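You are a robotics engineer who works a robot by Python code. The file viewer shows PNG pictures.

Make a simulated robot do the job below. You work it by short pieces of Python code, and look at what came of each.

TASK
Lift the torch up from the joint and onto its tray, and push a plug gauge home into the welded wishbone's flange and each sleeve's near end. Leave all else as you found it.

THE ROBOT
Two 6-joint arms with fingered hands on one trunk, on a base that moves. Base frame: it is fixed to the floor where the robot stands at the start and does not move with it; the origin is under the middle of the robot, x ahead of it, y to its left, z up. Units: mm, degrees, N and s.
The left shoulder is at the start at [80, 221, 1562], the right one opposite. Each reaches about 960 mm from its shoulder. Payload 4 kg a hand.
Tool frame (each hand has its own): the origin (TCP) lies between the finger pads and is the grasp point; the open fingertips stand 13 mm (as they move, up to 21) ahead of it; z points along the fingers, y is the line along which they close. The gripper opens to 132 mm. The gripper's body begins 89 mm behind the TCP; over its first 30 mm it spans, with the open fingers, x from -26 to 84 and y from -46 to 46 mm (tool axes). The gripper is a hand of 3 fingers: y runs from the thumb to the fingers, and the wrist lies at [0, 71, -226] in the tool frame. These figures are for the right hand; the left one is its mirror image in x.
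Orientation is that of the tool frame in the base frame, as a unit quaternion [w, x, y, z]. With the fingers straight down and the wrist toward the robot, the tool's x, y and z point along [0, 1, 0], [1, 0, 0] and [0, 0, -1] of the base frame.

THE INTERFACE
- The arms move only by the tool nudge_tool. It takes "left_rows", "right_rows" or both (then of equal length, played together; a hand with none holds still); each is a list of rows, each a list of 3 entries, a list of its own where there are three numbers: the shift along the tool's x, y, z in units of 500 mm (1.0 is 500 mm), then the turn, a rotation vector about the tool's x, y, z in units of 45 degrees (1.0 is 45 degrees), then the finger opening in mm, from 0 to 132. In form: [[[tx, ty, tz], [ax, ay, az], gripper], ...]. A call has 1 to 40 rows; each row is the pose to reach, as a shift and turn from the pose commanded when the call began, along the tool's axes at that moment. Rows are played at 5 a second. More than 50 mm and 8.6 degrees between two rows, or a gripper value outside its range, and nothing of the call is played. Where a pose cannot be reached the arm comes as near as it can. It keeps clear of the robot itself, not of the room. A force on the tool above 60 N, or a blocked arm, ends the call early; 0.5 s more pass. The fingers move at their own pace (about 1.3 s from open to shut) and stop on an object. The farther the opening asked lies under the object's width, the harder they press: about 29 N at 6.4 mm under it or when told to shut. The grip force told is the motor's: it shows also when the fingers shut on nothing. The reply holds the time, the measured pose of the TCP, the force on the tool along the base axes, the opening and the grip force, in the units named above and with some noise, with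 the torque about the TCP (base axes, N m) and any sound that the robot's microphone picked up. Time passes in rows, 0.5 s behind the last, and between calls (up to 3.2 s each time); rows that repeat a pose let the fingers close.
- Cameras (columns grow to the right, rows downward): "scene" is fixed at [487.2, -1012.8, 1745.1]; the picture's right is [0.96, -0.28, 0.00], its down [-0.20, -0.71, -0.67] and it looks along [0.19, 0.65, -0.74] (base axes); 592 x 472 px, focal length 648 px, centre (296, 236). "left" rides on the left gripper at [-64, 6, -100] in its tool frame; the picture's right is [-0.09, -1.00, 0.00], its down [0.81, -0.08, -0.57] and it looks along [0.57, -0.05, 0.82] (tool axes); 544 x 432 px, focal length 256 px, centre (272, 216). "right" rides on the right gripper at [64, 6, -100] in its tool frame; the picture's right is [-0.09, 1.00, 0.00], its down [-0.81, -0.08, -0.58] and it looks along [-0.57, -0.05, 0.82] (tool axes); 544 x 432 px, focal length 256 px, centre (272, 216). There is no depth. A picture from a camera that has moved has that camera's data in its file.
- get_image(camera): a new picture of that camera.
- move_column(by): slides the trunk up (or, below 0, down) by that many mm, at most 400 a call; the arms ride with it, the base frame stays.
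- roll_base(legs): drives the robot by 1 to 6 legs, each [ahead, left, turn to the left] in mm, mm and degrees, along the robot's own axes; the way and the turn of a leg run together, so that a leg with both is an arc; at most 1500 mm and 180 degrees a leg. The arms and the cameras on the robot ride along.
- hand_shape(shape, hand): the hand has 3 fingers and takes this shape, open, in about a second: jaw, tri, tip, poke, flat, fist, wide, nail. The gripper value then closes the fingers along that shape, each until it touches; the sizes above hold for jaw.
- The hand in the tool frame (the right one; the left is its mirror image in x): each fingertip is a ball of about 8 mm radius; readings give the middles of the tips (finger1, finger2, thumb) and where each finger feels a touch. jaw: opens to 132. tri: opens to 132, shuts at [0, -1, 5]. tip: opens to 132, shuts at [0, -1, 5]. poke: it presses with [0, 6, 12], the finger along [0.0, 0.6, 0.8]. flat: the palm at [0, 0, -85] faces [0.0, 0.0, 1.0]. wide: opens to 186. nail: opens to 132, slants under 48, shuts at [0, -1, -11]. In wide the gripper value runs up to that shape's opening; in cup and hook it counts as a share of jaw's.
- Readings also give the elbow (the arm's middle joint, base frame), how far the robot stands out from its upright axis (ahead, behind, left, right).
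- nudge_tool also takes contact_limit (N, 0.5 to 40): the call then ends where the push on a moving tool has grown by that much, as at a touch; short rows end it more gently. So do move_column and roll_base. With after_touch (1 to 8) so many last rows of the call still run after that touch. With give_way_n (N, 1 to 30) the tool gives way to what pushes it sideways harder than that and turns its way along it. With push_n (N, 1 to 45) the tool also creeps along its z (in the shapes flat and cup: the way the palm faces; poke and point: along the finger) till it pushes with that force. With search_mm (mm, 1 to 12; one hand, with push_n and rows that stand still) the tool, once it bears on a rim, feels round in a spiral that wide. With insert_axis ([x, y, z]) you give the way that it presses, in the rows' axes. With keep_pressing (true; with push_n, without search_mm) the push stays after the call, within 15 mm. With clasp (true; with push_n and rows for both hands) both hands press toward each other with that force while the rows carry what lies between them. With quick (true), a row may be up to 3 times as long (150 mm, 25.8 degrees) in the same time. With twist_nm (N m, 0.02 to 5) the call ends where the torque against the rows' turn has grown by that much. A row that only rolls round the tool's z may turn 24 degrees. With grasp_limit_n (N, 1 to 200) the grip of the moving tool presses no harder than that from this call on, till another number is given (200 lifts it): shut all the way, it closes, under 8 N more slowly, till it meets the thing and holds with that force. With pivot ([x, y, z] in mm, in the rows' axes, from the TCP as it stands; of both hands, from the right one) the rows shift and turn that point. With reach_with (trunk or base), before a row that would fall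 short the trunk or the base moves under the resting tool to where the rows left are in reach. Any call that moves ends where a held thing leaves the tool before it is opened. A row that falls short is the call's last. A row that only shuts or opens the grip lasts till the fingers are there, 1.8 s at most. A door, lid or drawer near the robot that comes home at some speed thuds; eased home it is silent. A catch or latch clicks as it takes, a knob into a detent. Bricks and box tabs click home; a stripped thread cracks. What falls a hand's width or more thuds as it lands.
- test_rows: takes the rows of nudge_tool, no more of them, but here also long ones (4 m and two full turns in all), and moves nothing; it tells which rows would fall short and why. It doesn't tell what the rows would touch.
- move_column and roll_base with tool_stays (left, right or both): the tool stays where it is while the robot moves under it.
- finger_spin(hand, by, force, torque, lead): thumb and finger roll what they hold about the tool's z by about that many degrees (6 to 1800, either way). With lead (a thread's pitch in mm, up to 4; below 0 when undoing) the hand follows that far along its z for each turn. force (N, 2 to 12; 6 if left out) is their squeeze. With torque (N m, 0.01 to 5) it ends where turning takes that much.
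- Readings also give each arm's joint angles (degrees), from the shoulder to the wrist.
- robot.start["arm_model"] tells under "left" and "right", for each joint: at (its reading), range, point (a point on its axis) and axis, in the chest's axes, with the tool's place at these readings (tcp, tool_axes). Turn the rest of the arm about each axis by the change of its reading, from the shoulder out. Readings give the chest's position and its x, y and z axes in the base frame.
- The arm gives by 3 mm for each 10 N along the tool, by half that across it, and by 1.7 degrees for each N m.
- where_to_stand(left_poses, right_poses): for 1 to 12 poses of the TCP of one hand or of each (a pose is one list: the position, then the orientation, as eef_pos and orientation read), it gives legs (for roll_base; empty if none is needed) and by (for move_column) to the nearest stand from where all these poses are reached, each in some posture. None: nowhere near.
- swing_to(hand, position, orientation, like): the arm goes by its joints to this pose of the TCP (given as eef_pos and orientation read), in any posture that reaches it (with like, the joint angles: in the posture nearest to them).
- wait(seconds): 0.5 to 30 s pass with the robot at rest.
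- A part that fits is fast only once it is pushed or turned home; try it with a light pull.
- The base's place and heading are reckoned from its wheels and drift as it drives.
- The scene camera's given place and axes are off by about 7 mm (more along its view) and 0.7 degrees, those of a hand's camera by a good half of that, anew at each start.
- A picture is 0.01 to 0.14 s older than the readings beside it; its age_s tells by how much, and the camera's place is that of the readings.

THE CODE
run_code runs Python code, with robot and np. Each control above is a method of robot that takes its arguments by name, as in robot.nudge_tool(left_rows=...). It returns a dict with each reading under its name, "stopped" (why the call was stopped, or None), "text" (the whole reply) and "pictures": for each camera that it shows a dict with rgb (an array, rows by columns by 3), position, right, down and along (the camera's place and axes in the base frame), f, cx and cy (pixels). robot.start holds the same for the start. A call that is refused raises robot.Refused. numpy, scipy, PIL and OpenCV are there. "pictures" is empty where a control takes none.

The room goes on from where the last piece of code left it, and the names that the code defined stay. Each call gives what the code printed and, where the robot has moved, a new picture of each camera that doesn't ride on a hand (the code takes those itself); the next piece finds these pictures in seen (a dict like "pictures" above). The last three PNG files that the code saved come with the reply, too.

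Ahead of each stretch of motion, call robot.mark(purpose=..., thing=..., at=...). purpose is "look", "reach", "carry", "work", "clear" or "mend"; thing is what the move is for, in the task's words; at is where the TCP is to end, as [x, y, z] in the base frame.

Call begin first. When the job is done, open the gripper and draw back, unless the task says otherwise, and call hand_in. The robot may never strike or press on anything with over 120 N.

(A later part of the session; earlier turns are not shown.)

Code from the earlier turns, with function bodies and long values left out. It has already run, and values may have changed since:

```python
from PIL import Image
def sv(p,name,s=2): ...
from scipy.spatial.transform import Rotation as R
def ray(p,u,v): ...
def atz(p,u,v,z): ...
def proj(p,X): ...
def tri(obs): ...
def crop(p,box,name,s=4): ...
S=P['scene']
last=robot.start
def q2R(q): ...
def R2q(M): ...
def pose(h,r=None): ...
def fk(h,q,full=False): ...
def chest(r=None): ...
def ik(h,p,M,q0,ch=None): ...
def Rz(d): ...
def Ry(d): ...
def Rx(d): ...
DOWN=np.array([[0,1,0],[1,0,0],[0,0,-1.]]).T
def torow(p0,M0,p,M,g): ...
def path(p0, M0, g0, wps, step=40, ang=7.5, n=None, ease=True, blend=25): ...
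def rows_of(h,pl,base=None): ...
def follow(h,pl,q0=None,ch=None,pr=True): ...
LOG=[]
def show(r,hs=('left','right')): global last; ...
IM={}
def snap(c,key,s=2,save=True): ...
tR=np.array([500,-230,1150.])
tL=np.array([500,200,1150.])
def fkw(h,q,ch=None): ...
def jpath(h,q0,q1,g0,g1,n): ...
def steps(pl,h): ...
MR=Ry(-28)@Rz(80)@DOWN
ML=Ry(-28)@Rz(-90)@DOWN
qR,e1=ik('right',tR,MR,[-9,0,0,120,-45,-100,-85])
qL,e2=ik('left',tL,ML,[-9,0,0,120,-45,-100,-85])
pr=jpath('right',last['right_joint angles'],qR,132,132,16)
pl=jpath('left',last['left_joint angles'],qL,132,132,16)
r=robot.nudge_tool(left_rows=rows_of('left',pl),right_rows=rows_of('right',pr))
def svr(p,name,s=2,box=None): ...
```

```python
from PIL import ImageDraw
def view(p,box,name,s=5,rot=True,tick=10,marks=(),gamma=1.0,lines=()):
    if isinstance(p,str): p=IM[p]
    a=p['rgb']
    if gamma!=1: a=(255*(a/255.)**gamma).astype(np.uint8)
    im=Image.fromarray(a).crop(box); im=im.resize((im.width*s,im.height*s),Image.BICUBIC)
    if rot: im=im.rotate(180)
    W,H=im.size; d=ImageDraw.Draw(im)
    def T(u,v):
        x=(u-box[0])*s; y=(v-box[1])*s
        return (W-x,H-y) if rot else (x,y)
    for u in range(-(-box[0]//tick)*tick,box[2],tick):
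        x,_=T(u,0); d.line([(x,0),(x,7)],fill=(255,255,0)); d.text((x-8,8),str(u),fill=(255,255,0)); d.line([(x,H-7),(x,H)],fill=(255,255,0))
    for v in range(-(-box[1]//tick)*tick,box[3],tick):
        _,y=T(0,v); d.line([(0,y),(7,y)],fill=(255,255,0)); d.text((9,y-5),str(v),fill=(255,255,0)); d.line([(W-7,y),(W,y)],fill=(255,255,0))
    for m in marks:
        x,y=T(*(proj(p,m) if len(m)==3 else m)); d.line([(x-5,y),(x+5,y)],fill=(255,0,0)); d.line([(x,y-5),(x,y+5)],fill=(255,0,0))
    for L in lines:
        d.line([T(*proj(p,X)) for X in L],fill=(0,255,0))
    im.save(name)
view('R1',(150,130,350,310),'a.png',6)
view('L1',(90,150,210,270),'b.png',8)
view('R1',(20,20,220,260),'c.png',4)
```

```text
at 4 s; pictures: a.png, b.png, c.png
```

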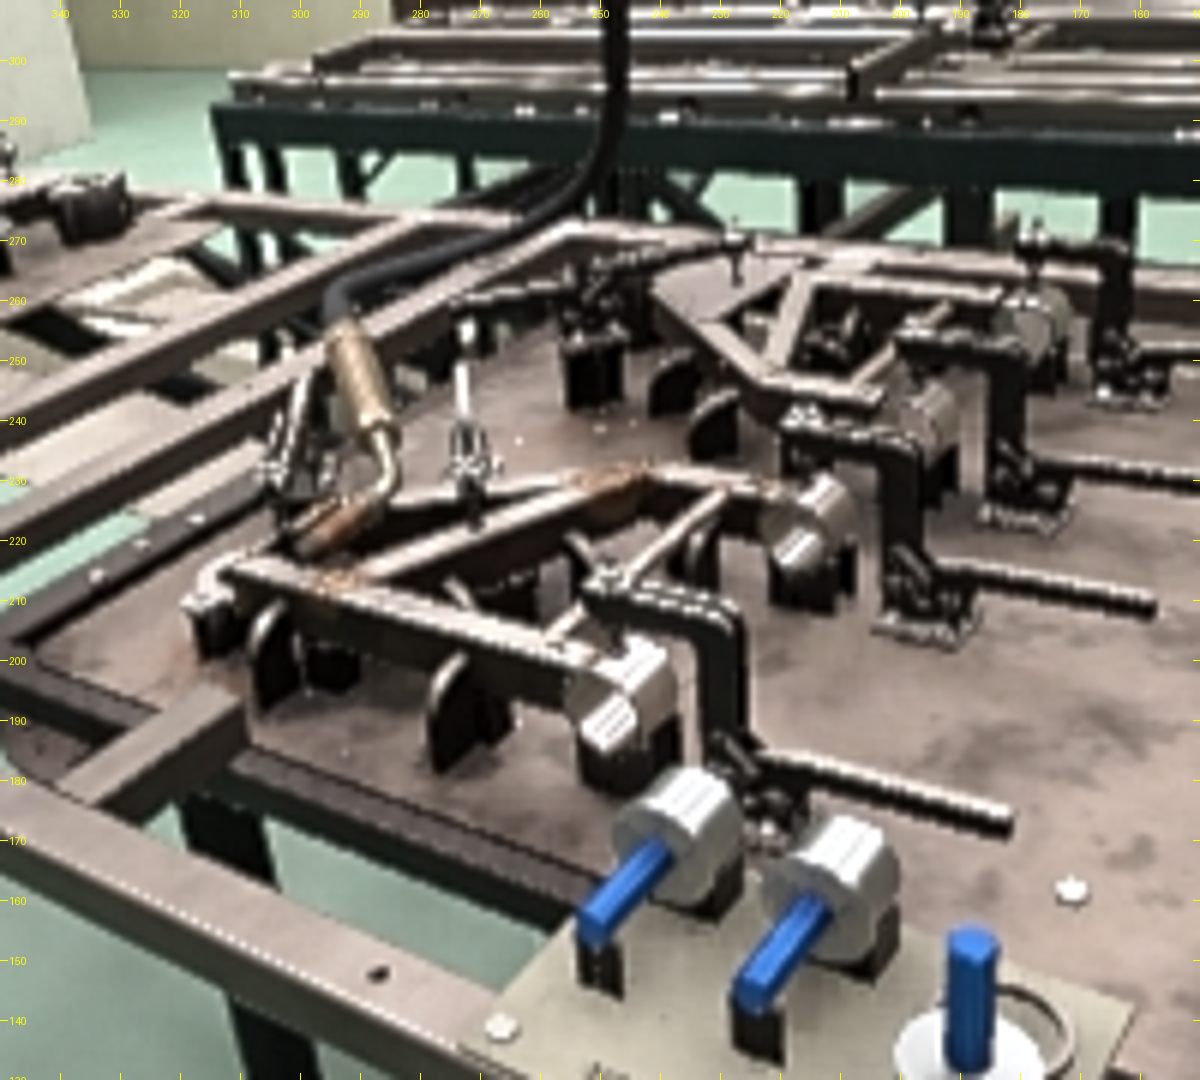

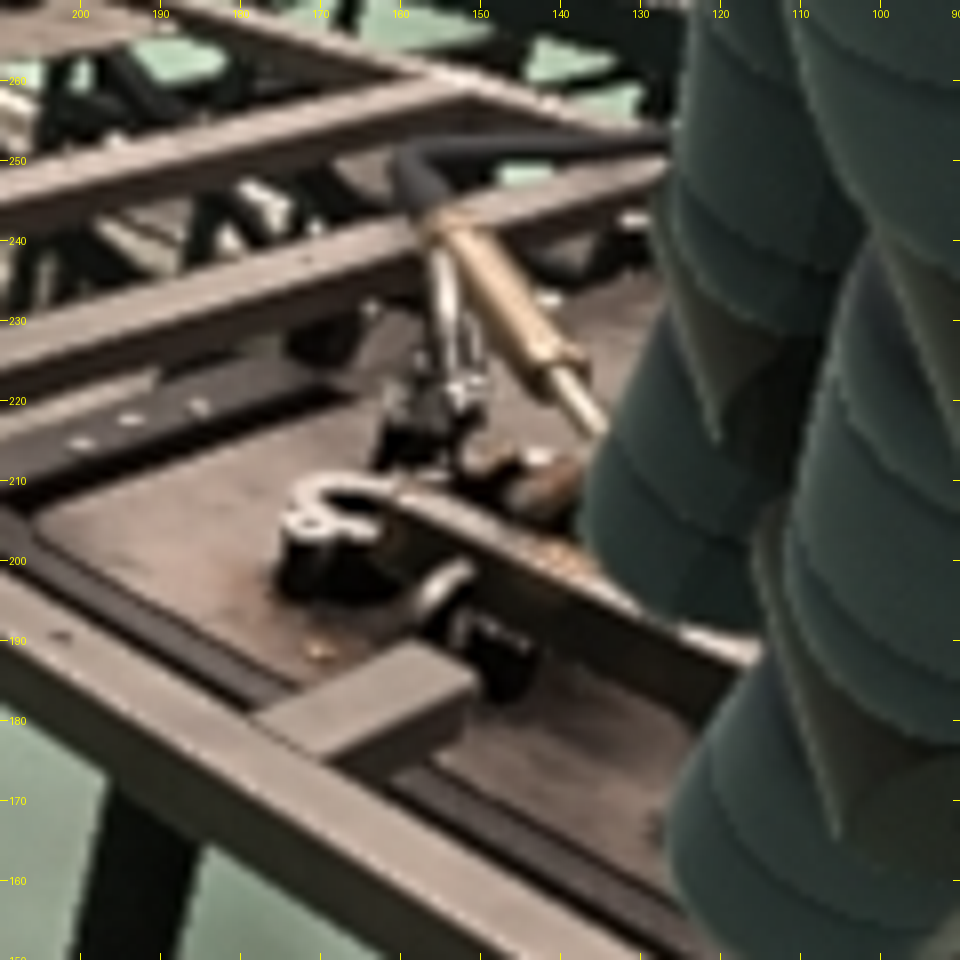

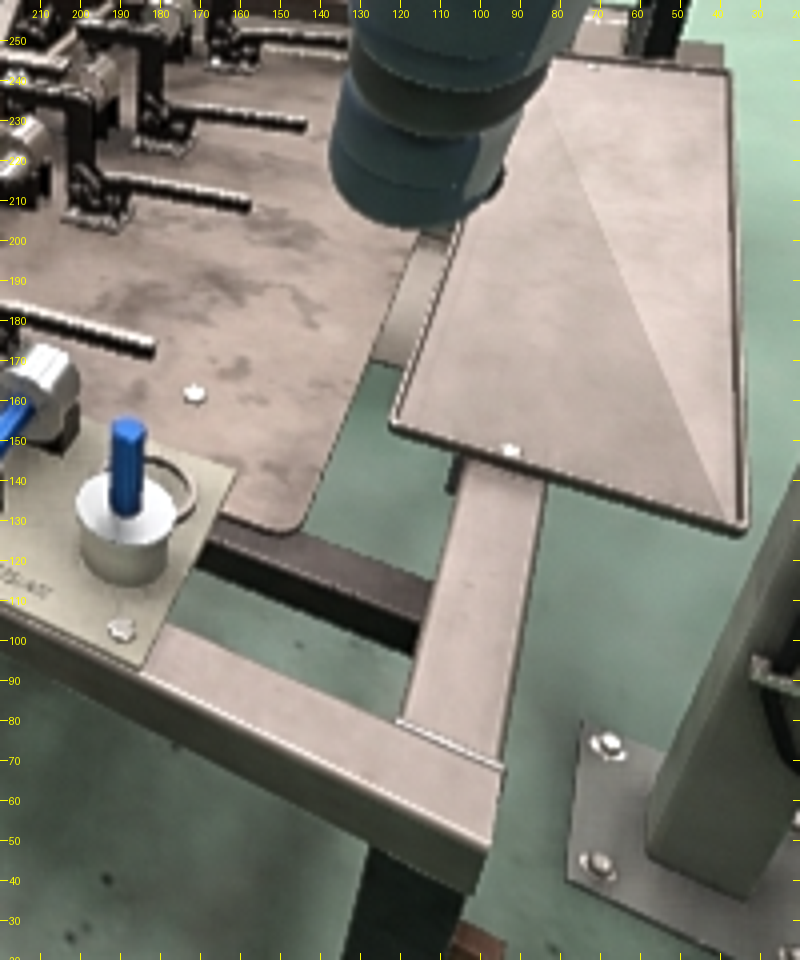

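```python
IM['S0']=S
def T3(*o): return tri([(IM[k],u,v) for k,u,v in o])
pts=dict(
 bolt1=[('S0',332.2,341.8),('R1',189.5,102.3)],
 bolt2=[('S0',385.8,271.3),('R1',266.5,138.7),('L1',69,111.3)],
 pbolt=[('S0',483.5,424),('R1',171.3,161.5)],
 hole=[('S0',405.2,251.8),('R1',287,147.8),('L1',102,128.7)],
 g1top=[('S0',362.2,318.5),('R1',188,153)],
 corner=[('S0',274,410.5),('R1',98,48)],
 hfront=[('R1',287,238),('L1',140,223)],
 hback=[('R1',293,256),('L1',154,242)],
 bend=[('R1',294,262),('L1',159,250)],
 flange=[('R1',310,213),('L1',166,207.5),('S0',586,201)],
 stub=[('R1',311,194),('L1',154,187),('S0',513,208)],
 traycorner=[('S0',421,444),('R1',122,153.5)],
 clampend=[('S0',485,394),('R1',181.5,173)],
 clampscrew=[('S0',547,274.5),('R1',249,214)],
)
X={}
for k,o in pts.items():
    X[k],e=T3(*o); print(k,X[k],e)
d=X['hole']-X['bolt1']; print(np.degrees(np.arctan2(d[1],d[0])))
a=atz(S,274,410.5,X['corner'][2]); b=atz(S,589,0,X['corner'][2]); d=b-a; print(a,b,np.degrees(np.arctan2(d[1],d[0])))
```

```text
bolt1 [ 725.6 -406.1  737.2] [array([-2.5,  2.6]), array([2.4, 2.7])]
bolt2 [ 879.9 -278.8  732. ] [array([-2.6,  4.2]), array([1.9, 0.1]), array([0.4, 3.3])]
pbolt [ 951.8 -597.1  656.6] [array([-2.2,  2.8]), array([1.6, 1.5])]
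hole [ 941.4 -235.   722.1] [array([-2.4,  4.4]), array([ 1.8, -0.3]), array([0.2, 3.4])]
g1top [ 768.4 -431.3  829.3] [array([-2. ,  2.5]), array([2., 2.])]
corner [ 590.4 -500.4  724.9] [array([-2.9,  1.9]), array([3.2, 3.4])]
hfront [1533.9 -351.8  730.9] [array([-0.3, -1.7]), array([-0.3,  1.7])]
hback [1774.9 -363.3  740.3] [array([-0.3, -2.4]), array([-0.5,  2.4])]
bend [1915.  -378.9  736. ] [array([-0.2, -1.7]), array([-0.4,  1.7])]
flange [1397.3 -204.2  707.8] [array([3.6, 0.2]), array([-1.5,  1.6]), array([-0.7,  6.8])]
stub [1216.  -189.6  722.7] [array([2.9, 0.2]), array([-0.7,  2.5]), array([-1.7,  6.7])]
traycorner [ 803.  -631.4  737.9] [array([-2.8,  2.9]), array([2.3, 2. ])]
clampend [ 960.1 -565.   704.7] [array([-2.1,  2.9]), array([1.6, 1.5])]
clampscrew [1143.7 -414.9  794.1] [array([-1.9,  4.4]), array([1.8, 1.9])]
38.40915106209854
[ 596.  -498.4  724.9] [1918.2  594.9  724.9] 39.587763114232445
at 4 s; pictures: none, as the robot has not moved
```

```python
O=np.array([592,-500,0.]); TH=39.5
def setframe(O_,TH_):
    global O,TH,EA,EB,TM
    O=np.array(O_,float); TH=TH_
    EA=np.array([np.cos(np.radians(TH)),np.sin(np.radians(TH)),0]); EB=np.array([EA[1],-EA[0],0])
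    TM=np.array([EB,EA,[0,0,1]]).T   # table axes: x=b (inward), y=a (left), z up
setframe(O,TH)
def W(b,a,z): return O+TM@np.array([b,a,z],float)
def Tb(X): return TM.T@(np.array(X,float)-O)
for k,v in X.items(): print(k,Tb(v))
for nm,k,u,v,z in [('rack1','S0',160,128,0),('rack2','S0',297,22,0),('post','R1',298,110,0),('post','L1',205,106,0),('farleg','L1',326,182,0),('boom','R1',45,42,0),('basefront','S0',122,400,250),('trayR','R1',34,127,738),('trayFR','R1',37,243,738),('leg2','L1',243,196,0)]:
    x=atz(IM[k],u,v,z); print(nm,x,Tb(x))
def leg_to(xy,hd):
    x,y,h=last['robot x, y, heading']; th=np.radians(hd-h)
    d=Rz(-h)[:2,:2]@(np.array(xy[:2])-[x,y])
    if abs(th)<1e-4: v=d
    else:
        A=np.array([[np.sin(th),-(1-np.cos(th))],[1-np.cos(th),np.sin(th)]])/th; v=np.linalg.solve(A,d)
    return [float(v[0]),float(v[1]),float(hd-h)]
print(W(-330,900,0),leg_to(W(-330,900,0),TH-90))
```

```text
bolt1 [ 12.5 162.8 737.2]
bolt2 [ 12.4 362.9 732. ]
pbolt [303.8 215.9 656.6]
hole [ 17.7 438.2 722.1]
g1top [ 59.2 179.8 829.3]
corner [ -0.6  -1.5 724.9]
hfront [484.8 821.1 730.9]
hback [646.9 999.7 740.3]
bend [ 748.1 1097.9  736. ]
flange [284.  809.5 707.8]
stub [157.4 679.  722.7]
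traycorner [235.6  79.2 737.9]
clampend [284.3 242.7 704.7]
clampscrew [285.3 479.9 794.1]
rack1 [ 538.3 1273.8    0. ] [-1402.9  1086.9     0. ]
rack2 [1345.8 1954.1    0. ] [-1414.2  2142.7     0. ]
post [1463.1 -162.7    0. ] [293.8 886.7   0. ]
post [1451.8 -156.1    0. ] [281.6 882.1   0. ]
farleg [2085.7  725.7    0. ] [   4.3 1932.2    0. ]
boom [  787.8 -1109.      0. ] [ 594.4 -236.3    0. ]
basefront [ 284.  -124.6  250. ] [-485.6    1.1  250. ]
trayR [ 669.4 -734.3  738. ] [230.  -89.3 738. ]
trayFR [ 1089.8 -1252.3   738. ] [897.1 -94.4 738. ]
leg2 [2415.4   46.7    0. ] [ 738.  1754.7    0. ]
[1076.6  327.1    0. ] [857.9010335909807, 782.8041748533741, -50.2]
at 4 s; pictures: none, as the robot has not moved
```

```python
tgt=W(-310,930,0)
robot.mark(purpose="reach",thing="torch",at=[float(x) for x in W(190,700,1150)])
r=robot.roll_base(legs=[leg_to(tgt,TH-90)]); show(r)
snap('left','L2',save=False); snap('right','R2',save=False); IM['S2']=robot.get_image(camera='scene')['pictures']['scene']
view('L2',(0,0,544,432),'a.png',2,tick=40); view('R2',(0,0,544,432),'b.png',2,tick=40)
print(Tb(pose('left')[0]),Tb(pose('right')[0]))
```

```text
t 10.6 stopped: None | base [1107.1, 336.5, -50.2]
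left pos [1580.7, 85.6, 1152.1] q [0.104, 0.879, -0.41, 0.22] F [-0.1, 0.0, 0.4] T [-0.01, 0.02, 0.01] w 131.7 gf 0.0 J [-16.3, -2.4, 0.0, 127.8, -47.9, -104.9, -84.8]
right pos [1250.6, -190.2, 1150.9] q [0.225, 0.486, 0.84, -0.085] F [-0.6, 0.3, -0.7] T [0.0, -0.04, -0.01] w 131.9 gf 0.1 J [-10.9, -1.4, 0.0, 127.4, -45.3, -108.4, -81.0]
  >> cut short: leg 1
[ 177.  1135.4 1152.1] [ 179.9  705.2 1150.9]
at 11 s; pictures: scene, a.png, b.png
```

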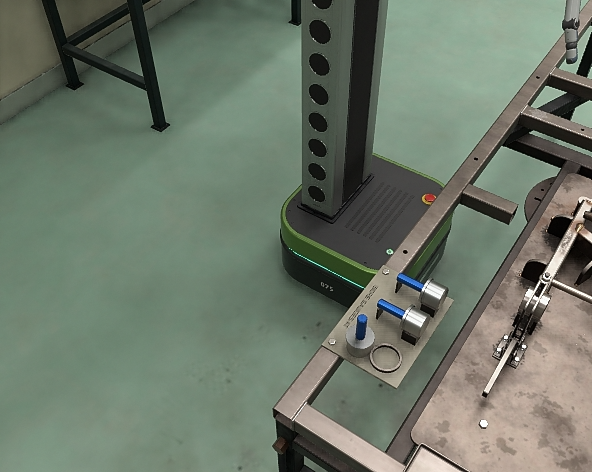

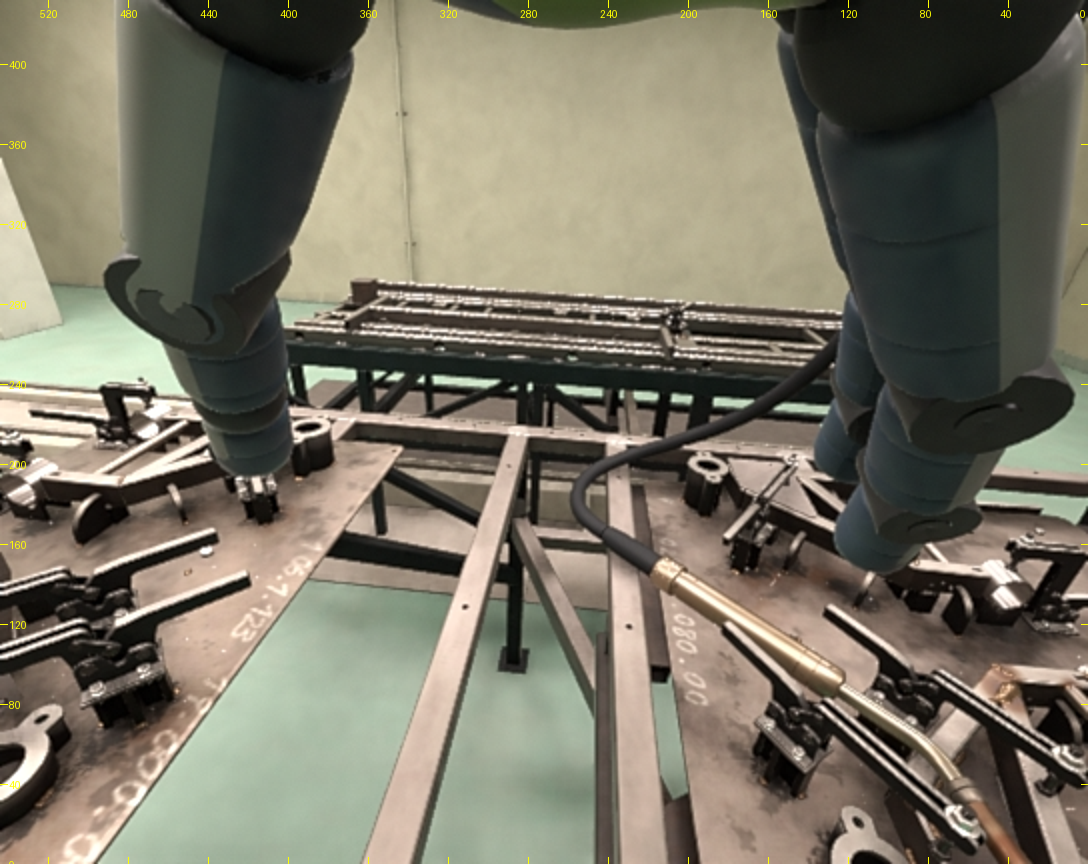

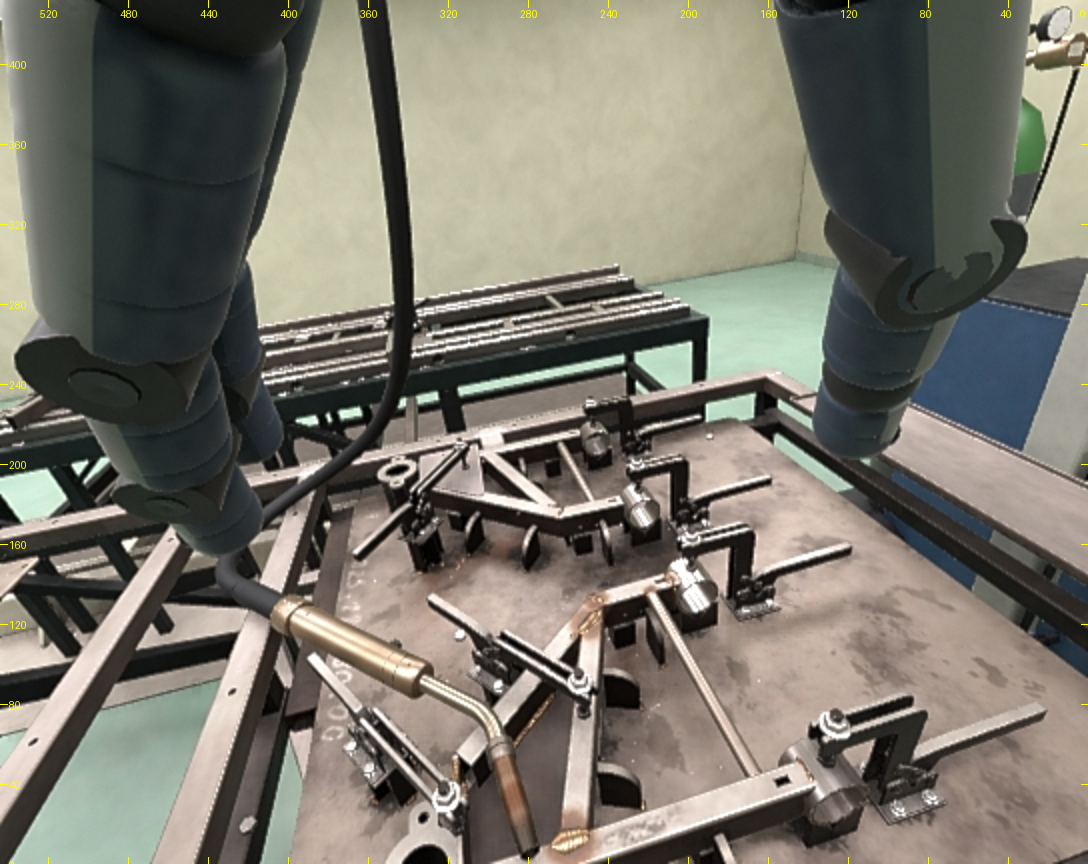

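```python
print(r['text'])
view('L2',(20,0,270,200),'a.png',5); view('R2',(230,0,450,170),'b.png',5)
view('R2',(60,0,280,170),'c.png',5)
```

```text
t: 10.6
left_eef_pos: [1580.7, 85.6, 1152.1]
left_orientation: [0.104, 0.879, -0.41, 0.22]
left_force: [-0.1, 0.0, 0.4]
left_ft_torque: [-0.01, 0.02, 0.01]
left_width: 131.7
left_grip_force: 0.0
left_shape: jaw
left_fingertips: [[-11.5, 73.6, 5.9], [12.6, 73.6, 5.2], [-0.4, -74.9, 4.0]]
left_joint angles: [-16.3, -2.4, 0.0, 127.8, -47.9, -104.9, -84.8]
left_elbow: [1342.7, 397.5, 1186.9]
right_eef_pos: [1250.6, -190.2, 1150.9]
right_orientation: [0.225, 0.486, 0.84, -0.085]
right_force: [-0.6, 0.3, -0.7]
right_ft_torque: [0.0, -0.04, -0.01]
right_width: 131.9
right_grip_force: 0.1
right_shape: jaw
right_fingertips: [[12.7, 74.6, 4.8], [-11.5, 73.9, 5.8], [-0.1, -74.8, 3.8]]
right_joint angles: [-10.9, -1.4, 0.0, 127.4, -45.3, -108.4, -81.0]
right_elbow: [1014.2, 118.2, 1187.6]
trunk travel left (down, up): [-814.0, 26.0]
robot x, y, heading: [1107.1, 336.5, -50.2]
stands out: [533.0, 290.0, 309.0, 317.0]
chest position: [1109.9, 335.8, 1561.0]
chest axes: [[0.6387, -0.7694, -0.0009], [0.7694, 0.6387, 0.0007], [0.0, -0.0011, 1.0]]
cut short: leg 1
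at 11 s; pictures: a.png, b.png, c.png
```

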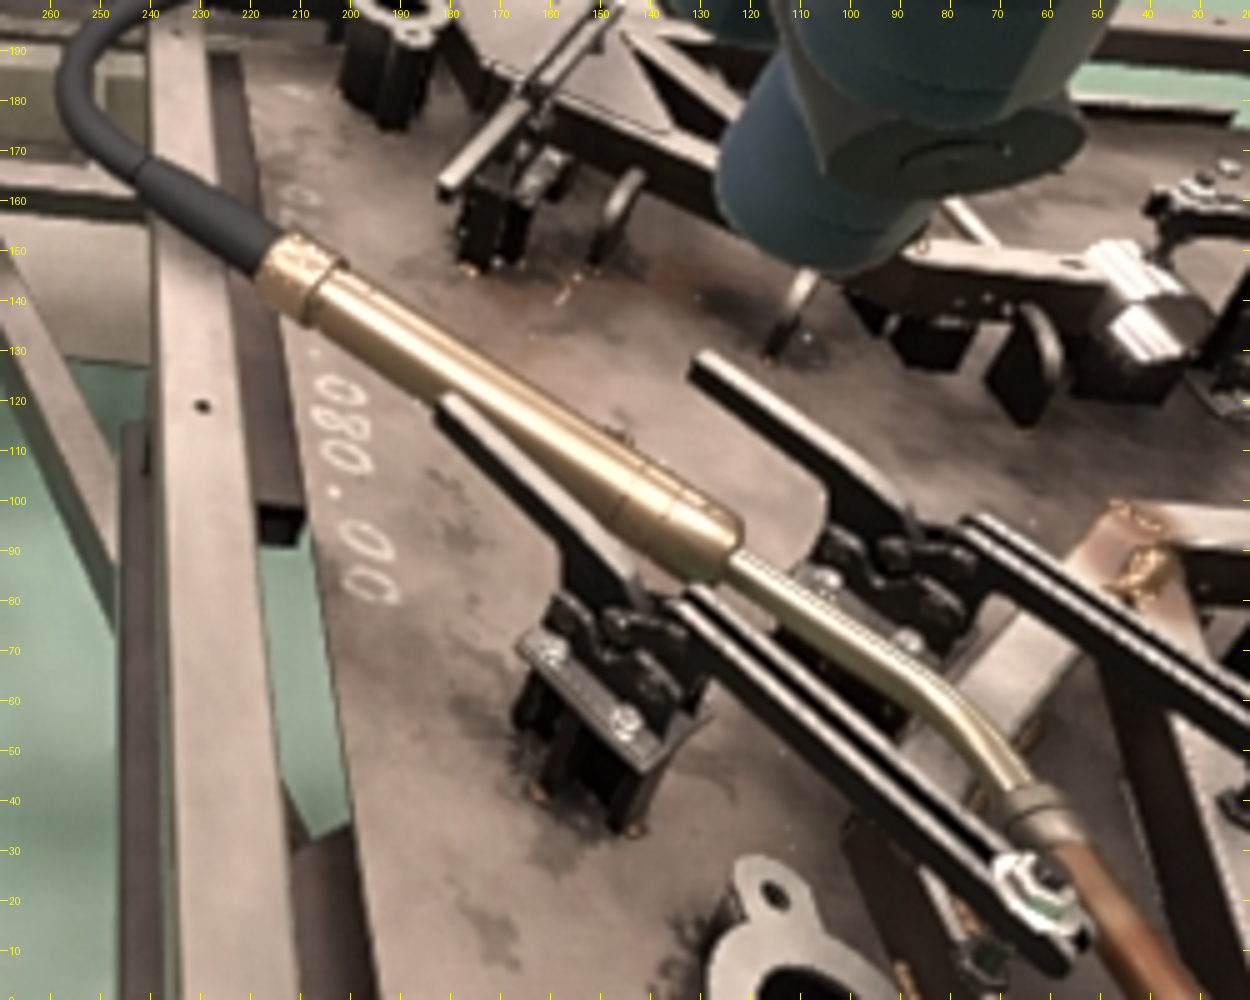

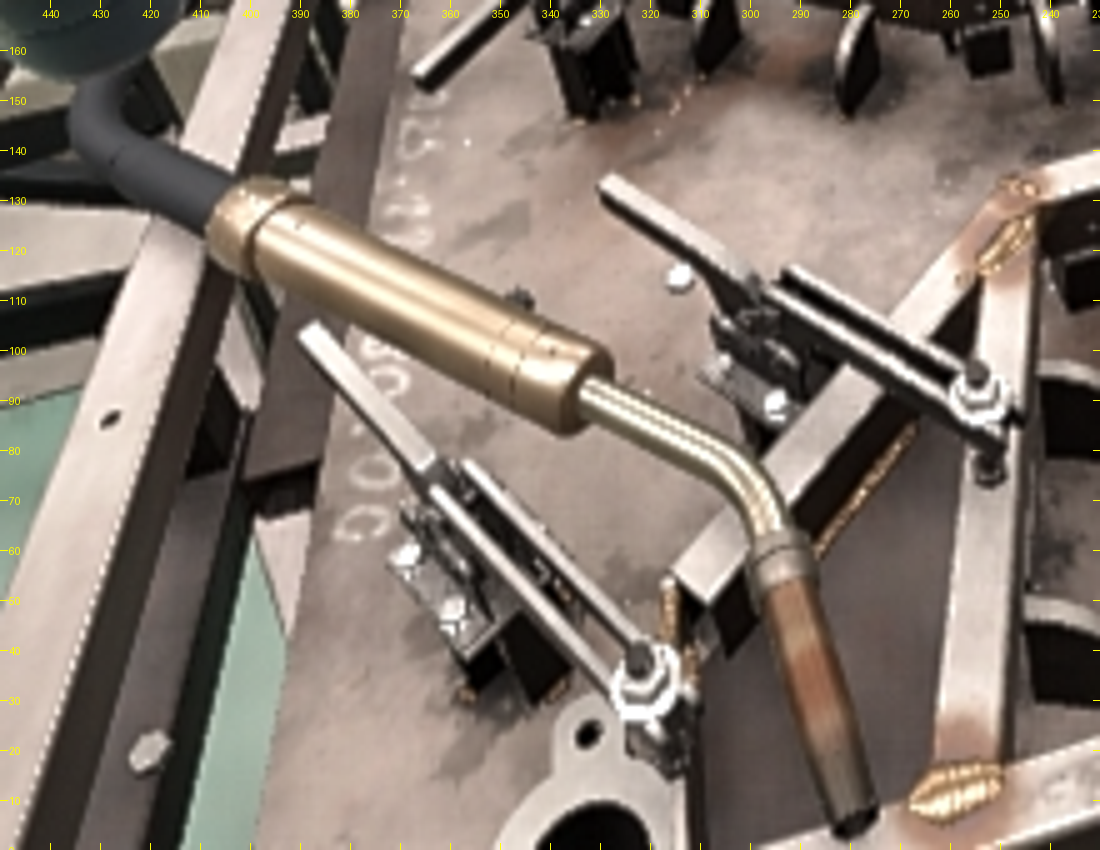

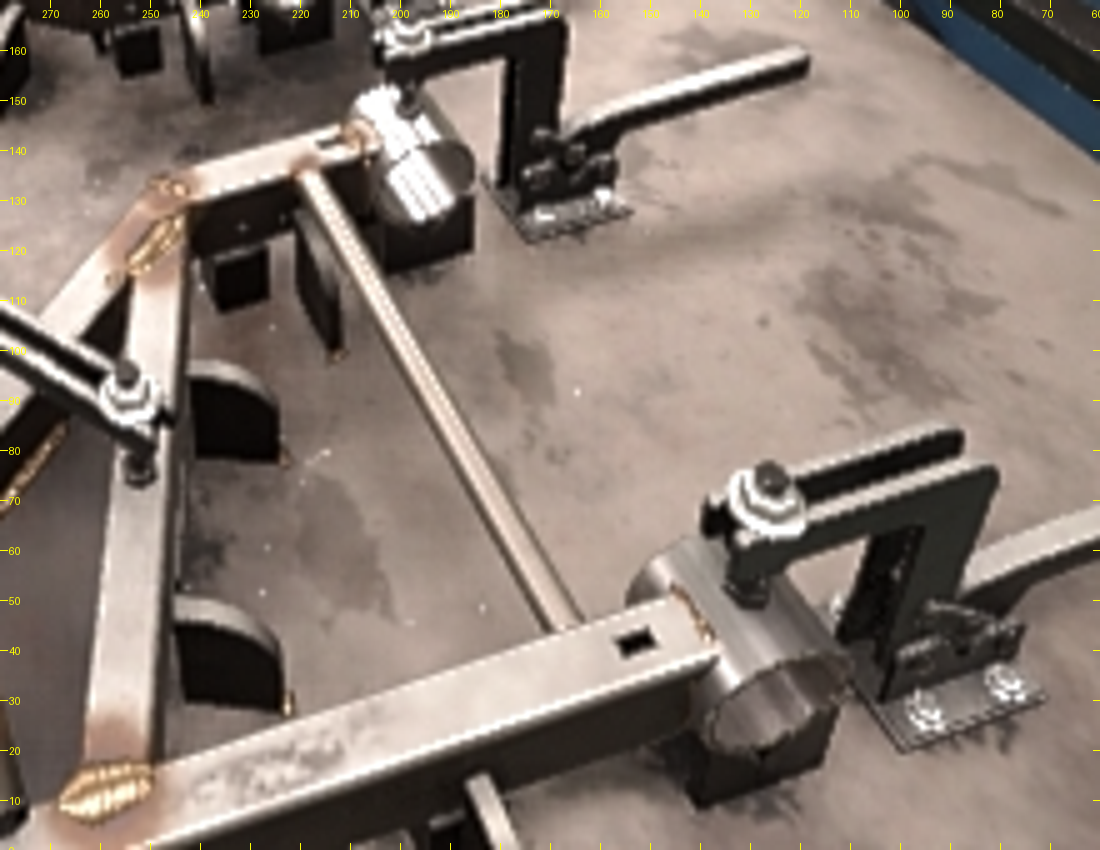

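```python
pts=dict(
 collar=[('L2',210.5,144),('R2',399,124.5)],
 hfront=[('L2',124.5,88),('R2',332,92)],
 neckcol=[('L2',62,36.5),('R2',293,58)],
 cl1end=[('L2',180.5,120),('R2',387.5,104)],
 cl2end=[('L2',129.5,128.5),('R2',328,134)],
 cl1scr=[('L2',60.5,24),('R2',322,38)],
 ear=[('L2',115.5,21),('R2',332.5,23.3)],
 rhole=[('L2',229.7,119),('R2',428,86)],
 boot=[('L2',241,165),('R2',427,139)],
 trig=[('L2',146,113),('R2',346,110.5)],
 weld=[('L2',41,86),('R2',249,121)],
 flange2=[('L2',190,198),('R2',345.5,197)],
)
for k,o in pts.items():
    X[k],e=T3(*o); print(k,Tb(X[k]),e)
for nm,k,u,v,z in [('nozzle','R2',279,5,765),('sl1','R2',125,29,740),('sl2','R2',193,134,740),('clscr','R2',126,74,795),('weldnear','R2',259,12,750),('clampend','R2',22,77,705)]:
    print(nm,Tb(atz(IM[k],u,v,z)))
print(Tb([*last['robot x, y, heading'][:2],0]))
```

```text
collar [622.3 988.3 733.6] [array([-0.1,  1.9]), array([-0.2, -2. ])]
hfront [474.  821.5 729.4] [array([0.2, 1.8]), array([-0.3, -1.7])]
neckcol [377.2 751.1 729. ] [array([0.5, 1.8]), array([-0.3, -1.6])]
cl1end [521.3 936.1 758. ] [array([0. , 1.6]), array([-0.2, -1.6])]
cl2end [566.7 803.1 756.9] [array([0.1, 1.7]), array([-0.3, -1.6])]
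cl1scr [328.6 798.3 777.3] [array([0.7, 2.7]), array([-0.3, -2.5])]
ear [365.4 836.1 682.3] [array([0.4, 1.8]), array([-0.2, -1.7])]
rhole [ 542.7 1042.9  715.7] [array([-0. ,  1.3]), array([-0.1, -1.4])]
boot [ 689.9 1070.5  745.8] [array([-0.2,  2.6]), array([-0.3, -2.8])]
trig [528.4 850.7 738.3] [array([0.1, 1.2]), array([-0.2, -1.1])]
weld [500.1 625.8 718.1] [array([0.3, 1.2]), array([-0.3, -1.1])]
flange2 [964.3 863.2 717. ] [array([-0.2,  2.1]), array([-0.4, -2.1])]
nozzle [275.2 741.3 765. ]
sl1 [249.1 502.9 740. ]
sl2 [476.8 494.6 740. ]
clscr [282.9 485.7 795. ]
weldnear [282.  710.4 750. ]
clampend [276.5 256.8 705. ]
[-317.8  929.5    0. ]
at 11 s; pictures: none, as the robot has not moved
```

```python
# hose: intersect R2 rays with the R1 hose curve
def curve_tri(k1,pts1,k2,pts2):
    c=np.array(pts2,float); cc=np.concatenate([np.linspace(c[i],c[i+1],40) for i in range(len(c)-1)])
    for u,v in pts1:
        best=min(((np.abs(np.array(e)).sum(),tuple(x),tuple(w)) for w in cc for x,e in [tri([(IM[k1],u,v),(IM[k2],*w)])]))
        print((u,v),Tb(best[1]),round(best[0],1),np.array(best[2]))
curve_tri('R2',[(400,185),(365,205),(345,240),(343,290),(348,360),(356,430)],'R1',[(294,262),(280,267),(262,273),(251,282),(247.5,295),(247.5,310),(252,370),(259,432)])
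S2=IM['S2']
for z in (230,280):
  for nm,u,v in [('colBR',300,209),('colFR',330,220),('colFL',372,178),('baseBR',283,222),('baseFL',452,203),('baseRight',320,262)]:
    print(z,nm,Tb(atz(S2,u,v,z))-np.array([-317.8,929.5,0]))
view('S2',(260,120,480,320),'a.png',5,rot=False)
view('R2',(0,130,220,432),'b.png',3)
```

```text
(400, 185) [ 922.8 1045.8  749.4] 0.2 [270.3 270.2]
(365, 205) [882.1 902.3 817.1] 0.2 [256.4 277.6]
(345, 240) [842.3 804.9 938.3] 0.2 [247.5 296.9]
(343, 290) [ 781.2  760.1 1092.6] 0.5 [248.8 326.9]
(348, 360) [ 737.7  732.5 1246.1] 0.7 [251.5 363.8]
(356, 430) [ 707.   717.8 1357.7] 0.2 [254.9 395.4]
230 colBR [-189.2  -94.9  230. ]
230 colFR [-81.2 -81.3 230. ]
230 colFL [-69.3 168.9 230. ]
230 baseBR [-201.3 -174.5  230. ]
230 baseFL [210.1 212.9 230. ]
230 baseRight [ -11.4 -247.9  230. ]
280 colBR [-161.6 -135.8  280. ]
280 colFR [ -57.2 -122.7  280. ]
280 colFL [-45.7 119.2 280. ]
280 baseBR [-173.3 -212.8  280. ]
280 baseFL [224.5 161.8 280. ]
280 baseRight [  10.3 -283.9  280. ]
at 11 s; pictures: a.png, b.png
```

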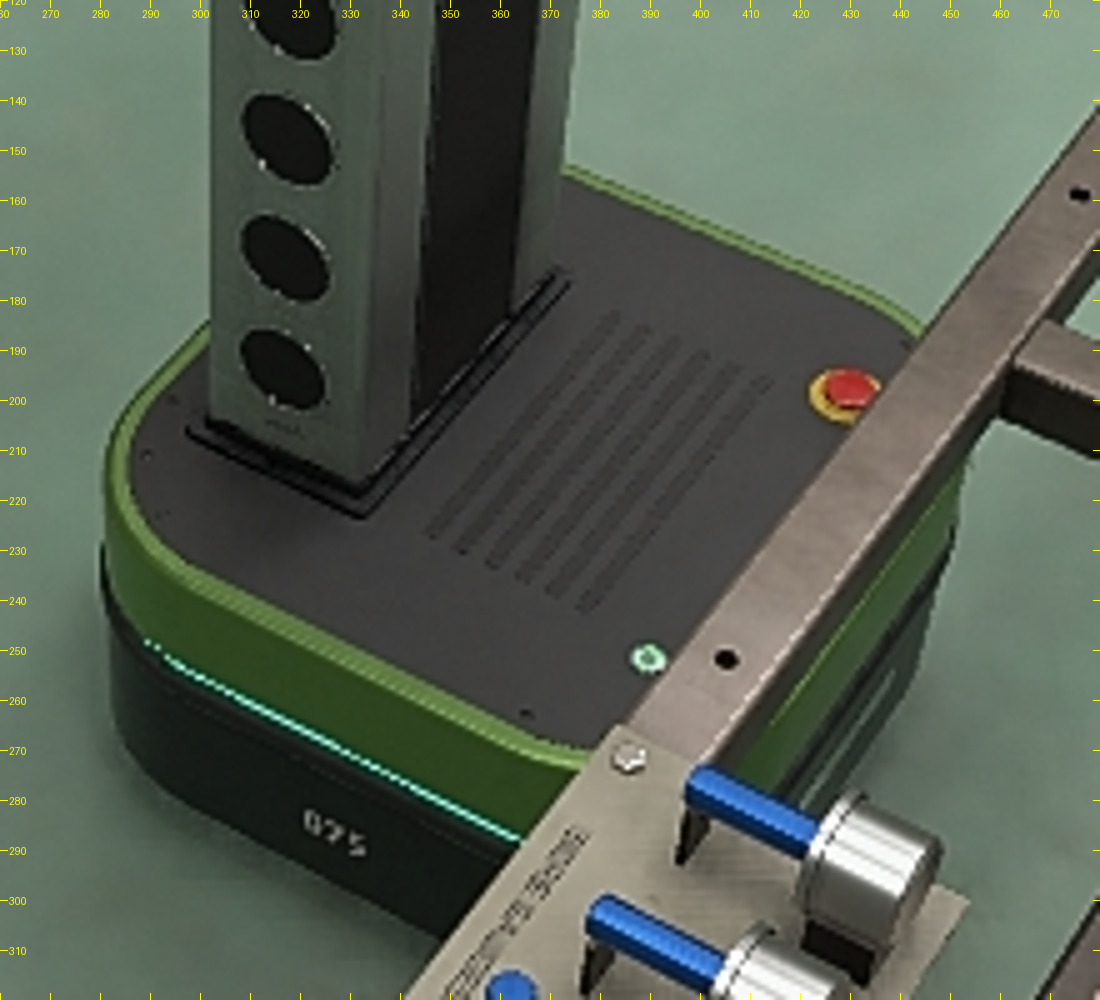

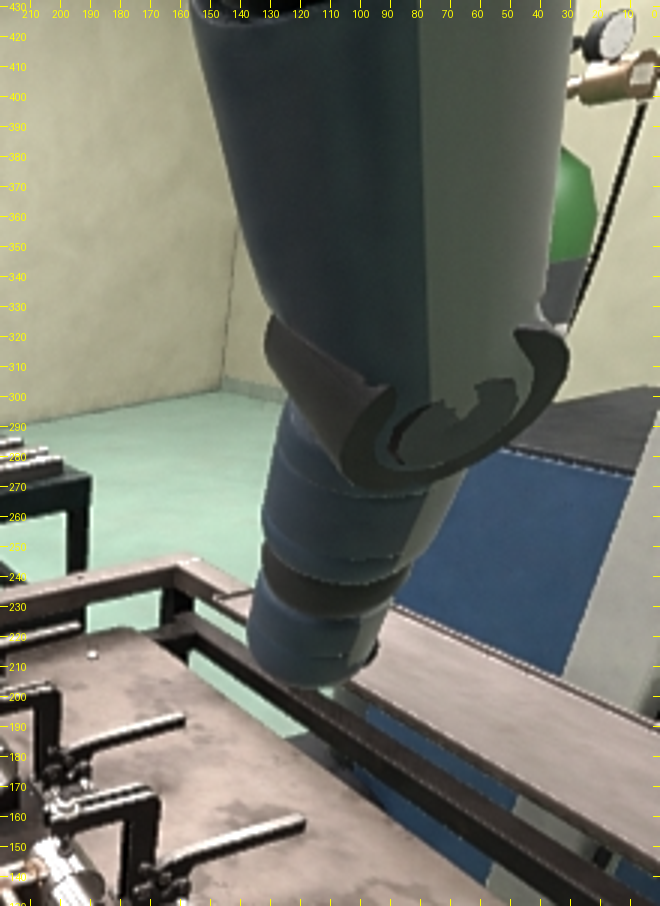

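```python
def chest_at(b,a,z,hd=0):
    return W(b,a,z), TM@Rz(hd)
def MT(yaw,tilt=0,roll=0,h='right'):
    # hand down, yawed in table axes, then tilted about its own y (fingers away from its camera), rolled about its own x
    sg=-1 if h=='right' else 1
    return TM@Rz(yaw)@DOWN@Ry(sg*tilt)@Rx(roll)
q0=[-10,30,0,60,-40,-70,-100]
for tilt in (0,10,15):
  for zc in (1360,1310,1260):
    print(tilt,zc,'grasp',*ik('right',W(575,935,731),MT(138.5,tilt),q0,chest_at(-150,1120,zc)),'tray',*ik('right',W(600,-15,765),MT(90,tilt),q0,chest_at(-150,380,zc)))
    print('     lifted',*ik('right',W(575,935,980),MT(138.5,tilt),q0,chest_at(-150,1120,zc)),'tray',*ik('right',W(600,-15,980),MT(90,tilt),q0,chest_at(-150,380,zc)))
print(TM.T@MT(90,15))
```

```text
0 1360 grasp [  -7.8   50.1    0.    12.1  -45.2  -43.1 -102. ] 3.3267573559194683 tray [  9.2  54.8   0.   12.1 -44.3 -62.6 -79.3] 46.09457083422711
     lifted [  -7.7   40.7    0.    73.1  -29.1  -85.8 -136. ] 6.146076464649263e-11 tray [   8.9   58.     0.    39.9  -39.4  -90.6 -102. ] 2.1047522121456114e-11
0 1310 grasp [  -7.8   39.8    0.    41.   -35.1  -57.7 -117.7] 4.233742530408876e-12 tray [  9.   58.5   0.   12.1 -42.9 -67.  -82.8] 26.941483104994465
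     lifted [  -7.7   43.7    0.    76.3  -29.1  -91.3 -139.1] 2.7308686633173133e-13 tray [   8.9   59.4    0.    45.6  -39.6  -96.  -106.4] 1.4527968393076508e-12
0 1260 grasp [  -7.8   37.5    0.    53.7  -32.   -66.3 -124.2] 1.0117491488759023e-11 tray [  8.9  62.3   0.   12.1 -41.8 -71.5 -86.1] 10.524940357573907
     lifted [  -7.7   47.5    0.    78.3  -29.2  -96.3 -141.9] 3.6562164568283357e-13 tray [   8.9   62.     0.    48.7  -40.2 -100.4 -110.2] 1.1753777867457728e-12
10 1360 grasp [  -5.2   36.3    0.    37.9  -32.8  -43.9 -111.8] 3.738914220487856e-13 tray [  9.6  53.6   0.   12.1 -46.4 -56.5 -72.4] 20.097679623704558
     lifted [  -5.2   35.9    0.    81.2  -22.3  -82.3 -133.7] 4.608392903961368e-13 tray [   9.4   48.2    0.    58.4  -37.7  -89.5 -101.4] 7.490598681274921e-12
10 1310 grasp [  -5.2   32.5    0.    53.3  -27.7  -53.9 -119.5] 5.300778763099294e-13 tray [  9.4  55.3   0.   16.4 -43.5 -62.7 -78.2] 5.265672273323796e-12
     lifted [  -5.2   39.2    0.    84.3  -22.   -88.3 -136.1] 4.0800678145044146e-13 tray [   9.4   50.6    0.    62.4  -37.9  -94.5 -105.3] 3.111392569407076e-12
10 1260 grasp [  -5.2   31.4    0.    63.5  -25.2  -62.  -124.3] 1.1708352741506127e-12 tray [  9.4  47.6   0.   40.2 -39.4 -74.8 -89.6] 4.15613752987114e-13
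     lifted [  -5.2   43.2    0.    86.2  -22.1  -93.8 -138.3] 2.6756503338928753e-13 tray [   9.4   53.8    0.    64.7  -38.3  -99.  -108.7] 7.430448772259559e-12
15 1360 grasp [  -3.9   32.7    0.    43.5  -28.7  -41.4 -113.4] 1.0906648425426561e-11 tray [  9.7  52.7   0.   12.1 -48.1 -53.3 -68.4] 8.062321456877445
     lifted [  -3.8   33.5    0.    84.5  -18.8  -80.1 -132.3] 4.3622679575515337e-13 tray [   9.7   44.3    0.    65.   -36.9  -87.7 -100. ] 2.2619352300055296e-13
15 1310 grasp [  -3.9   29.6    0.    57.3  -24.1  -51.  -120. ] 4.781986609026383e-13 tray [  9.7  45.    0.   35.9 -41.2 -65.5 -81.7] 5.926183606084753e-13
     lifted [  -3.8   36.9    0.    87.7  -18.5  -86.3 -134.4] 3.140082892083503e-13 tray [   9.7   46.9    0.    68.7  -36.9  -92.8 -103.8] 2.369730515796509e-13
15 1260 grasp [  -3.8   28.8    0.    67.   -21.7  -59.2 -124.2] 8.812967017071796e-13 tray [  9.7  42.5   0.   49.1 -38.7 -73.7 -89. ] 4.3319127407478493e-13
     lifted [  -3.8   41.     0.    89.7  -18.5  -92.  -136.4] 3.874159093317245e-13 tray [   9.7   50.3    0.    71.   -37.2  -97.4 -107.3] 3.362812241421506e-13
[[-1.   0.   0.3]
 [ 0.   1.  -0. ]
 [-0.3  0.  -1. ]]
at 11 s; pictures: none, as the robot has not moved
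```

```python
robot.mark(purpose="reach",thing="torch",at=[float(x) for x in W(350,875,880)])
r=robot.roll_base(legs=[leg_to(W(-150,1100,0),TH-90)]); show(r)
print(Tb([*last['robot x, y, heading'][:2],0]))
snap('left','L3',save=False); snap('right','R3',save=False)
view('L3',(0,0,544,432),'a.png',2,tick=40); view('R3',(0,0,544,432),'b.png',2,tick=40)
print(Tb(pose('left')[0]),Tb(pose('right')[0]))
```

```text
t 12.6 stopped: None | base [1344.9, 318.1, -50.7]
left pos [1812.2, 58.6, 1153.1] q [0.104, 0.878, -0.413, 0.22] F [-0.2, -0.4, 0.0] T [-0.02, -0.01, 0.02] w 131.7 gf 0.0 J [-16.3, -2.4, 0.0, 127.8, -47.9, -104.9, -84.8]
right pos [1480.8, -213.9, 1151.7] q [0.227, 0.489, 0.838, -0.084] F [-0.3, -0.1, -0.5] T [-0.04, 0.0, 0.02] w 131.9 gf 0.2 J [-10.9, -1.5, 0.0, 127.4, -45.3, -108.4, -81.0]
[-152.4 1101.3    0. ]
[ 345.1 1296.8 1153.1] [ 344.6  867.8 1151.7]
at 13 s; pictures: scene, a.png, b.png
```

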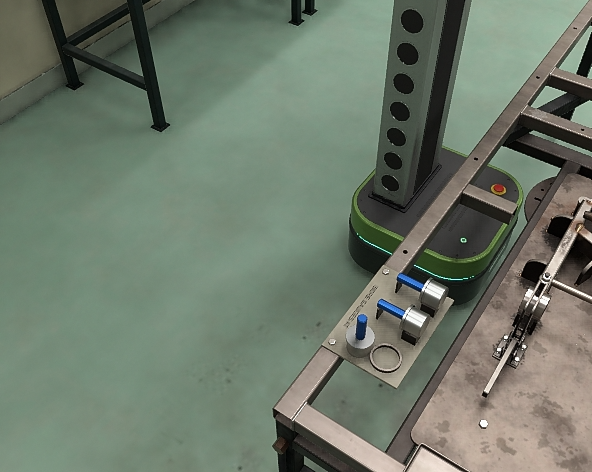

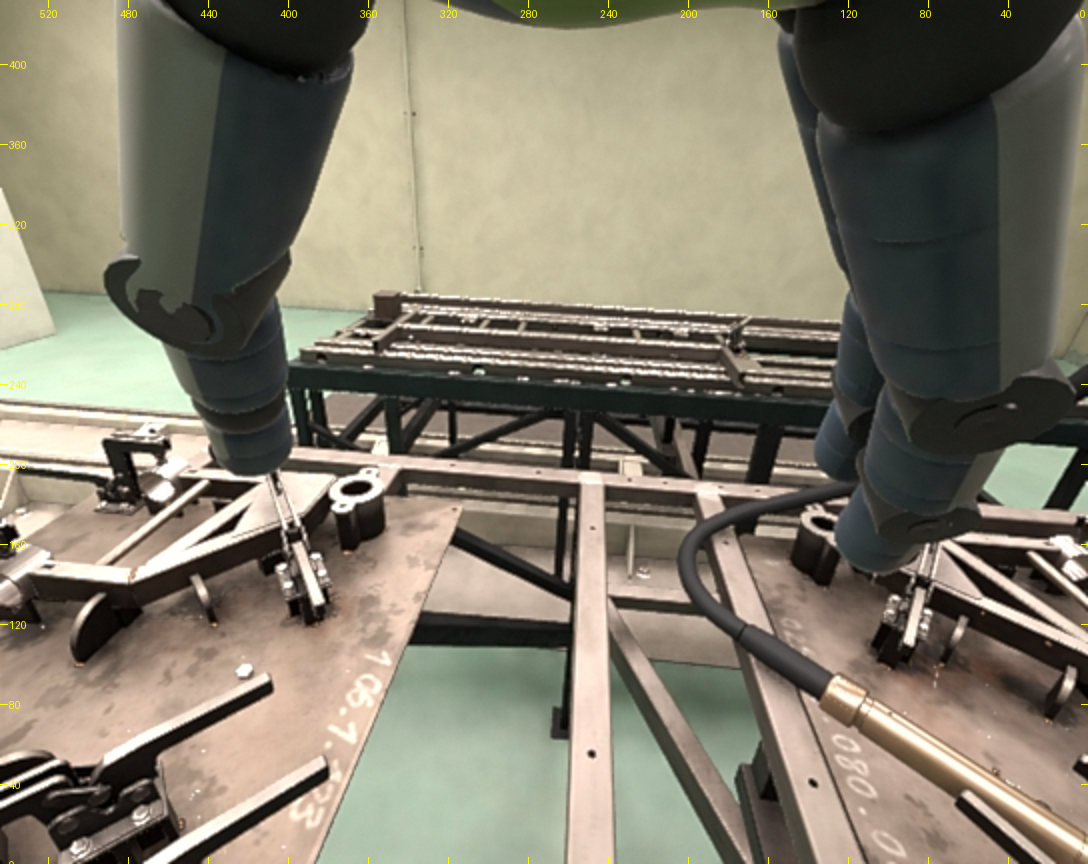

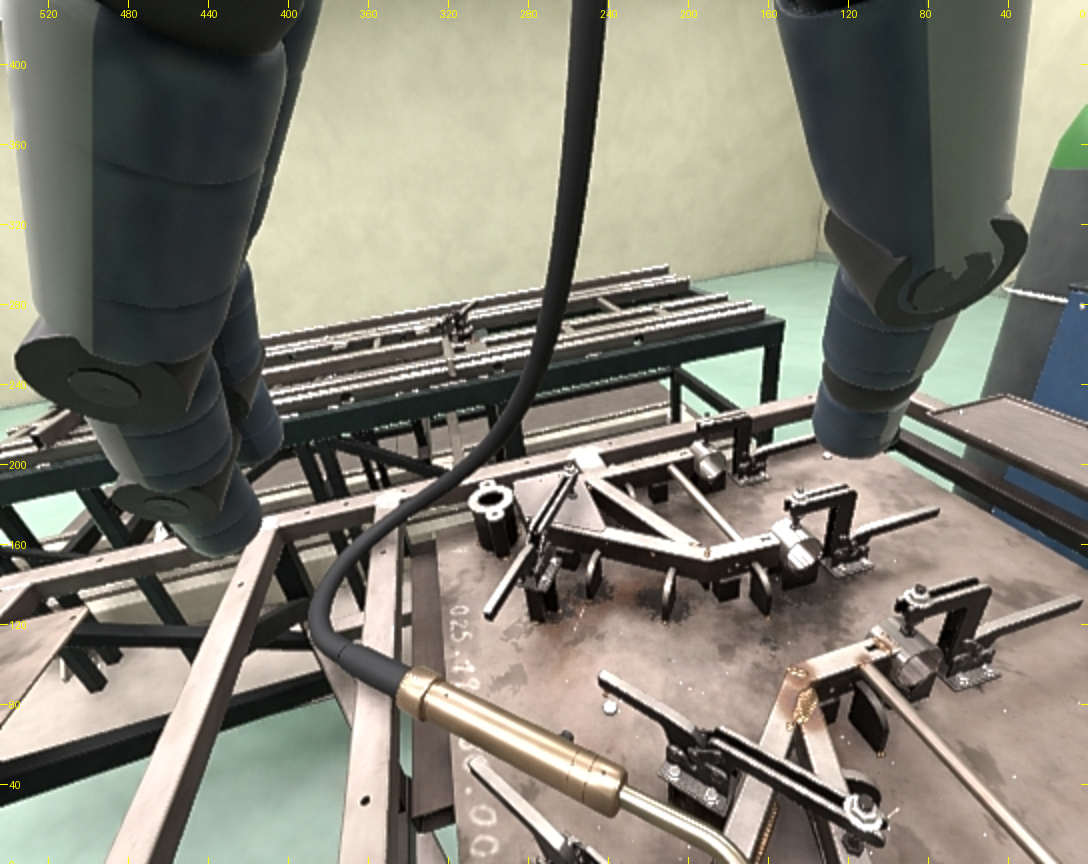

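```python
r=robot.move_column(by=-270); show(r)
snap('left','L4',save=False); snap('right','R4',save=False)
view('L4',(0,0,544,432),'a.png',2,tick=40); view('R4',(0,0,544,432),'b.png',2,tick=40)
print(Tb(pose('left')[0]),Tb(pose('right')[0]),last['chest position'])
```

```text
t 16.2 stopped: None | base [1345.4, 318.1, -50.7]
left pos [1817.4, 60.6, 883.5] q [0.104, 0.878, -0.413, 0.219] F [-0.5, -0.5, 0.4] T [-0.01, 0.02, 0.0] w 131.7 gf 0.0 J [-16.3, -2.4, 0.0, 127.7, -47.9, -104.9, -84.8]
right pos [1485.7, -214.4, 880.8] q [0.226, 0.489, 0.838, -0.086] F [0.3, 0.1, -0.1] T [0.04, 0.0, 0.06] w 131.9 gf 0.1 J [-10.8, -1.4, 0.0, 127.3, -45.2, -108.3, -81.0]
[ 346.9 1302.1  883.5] [348.1 871.3 880.8] [1347.2, 314.7, 1292.0]
at 16 s; pictures: scene, a.png, b.png
```

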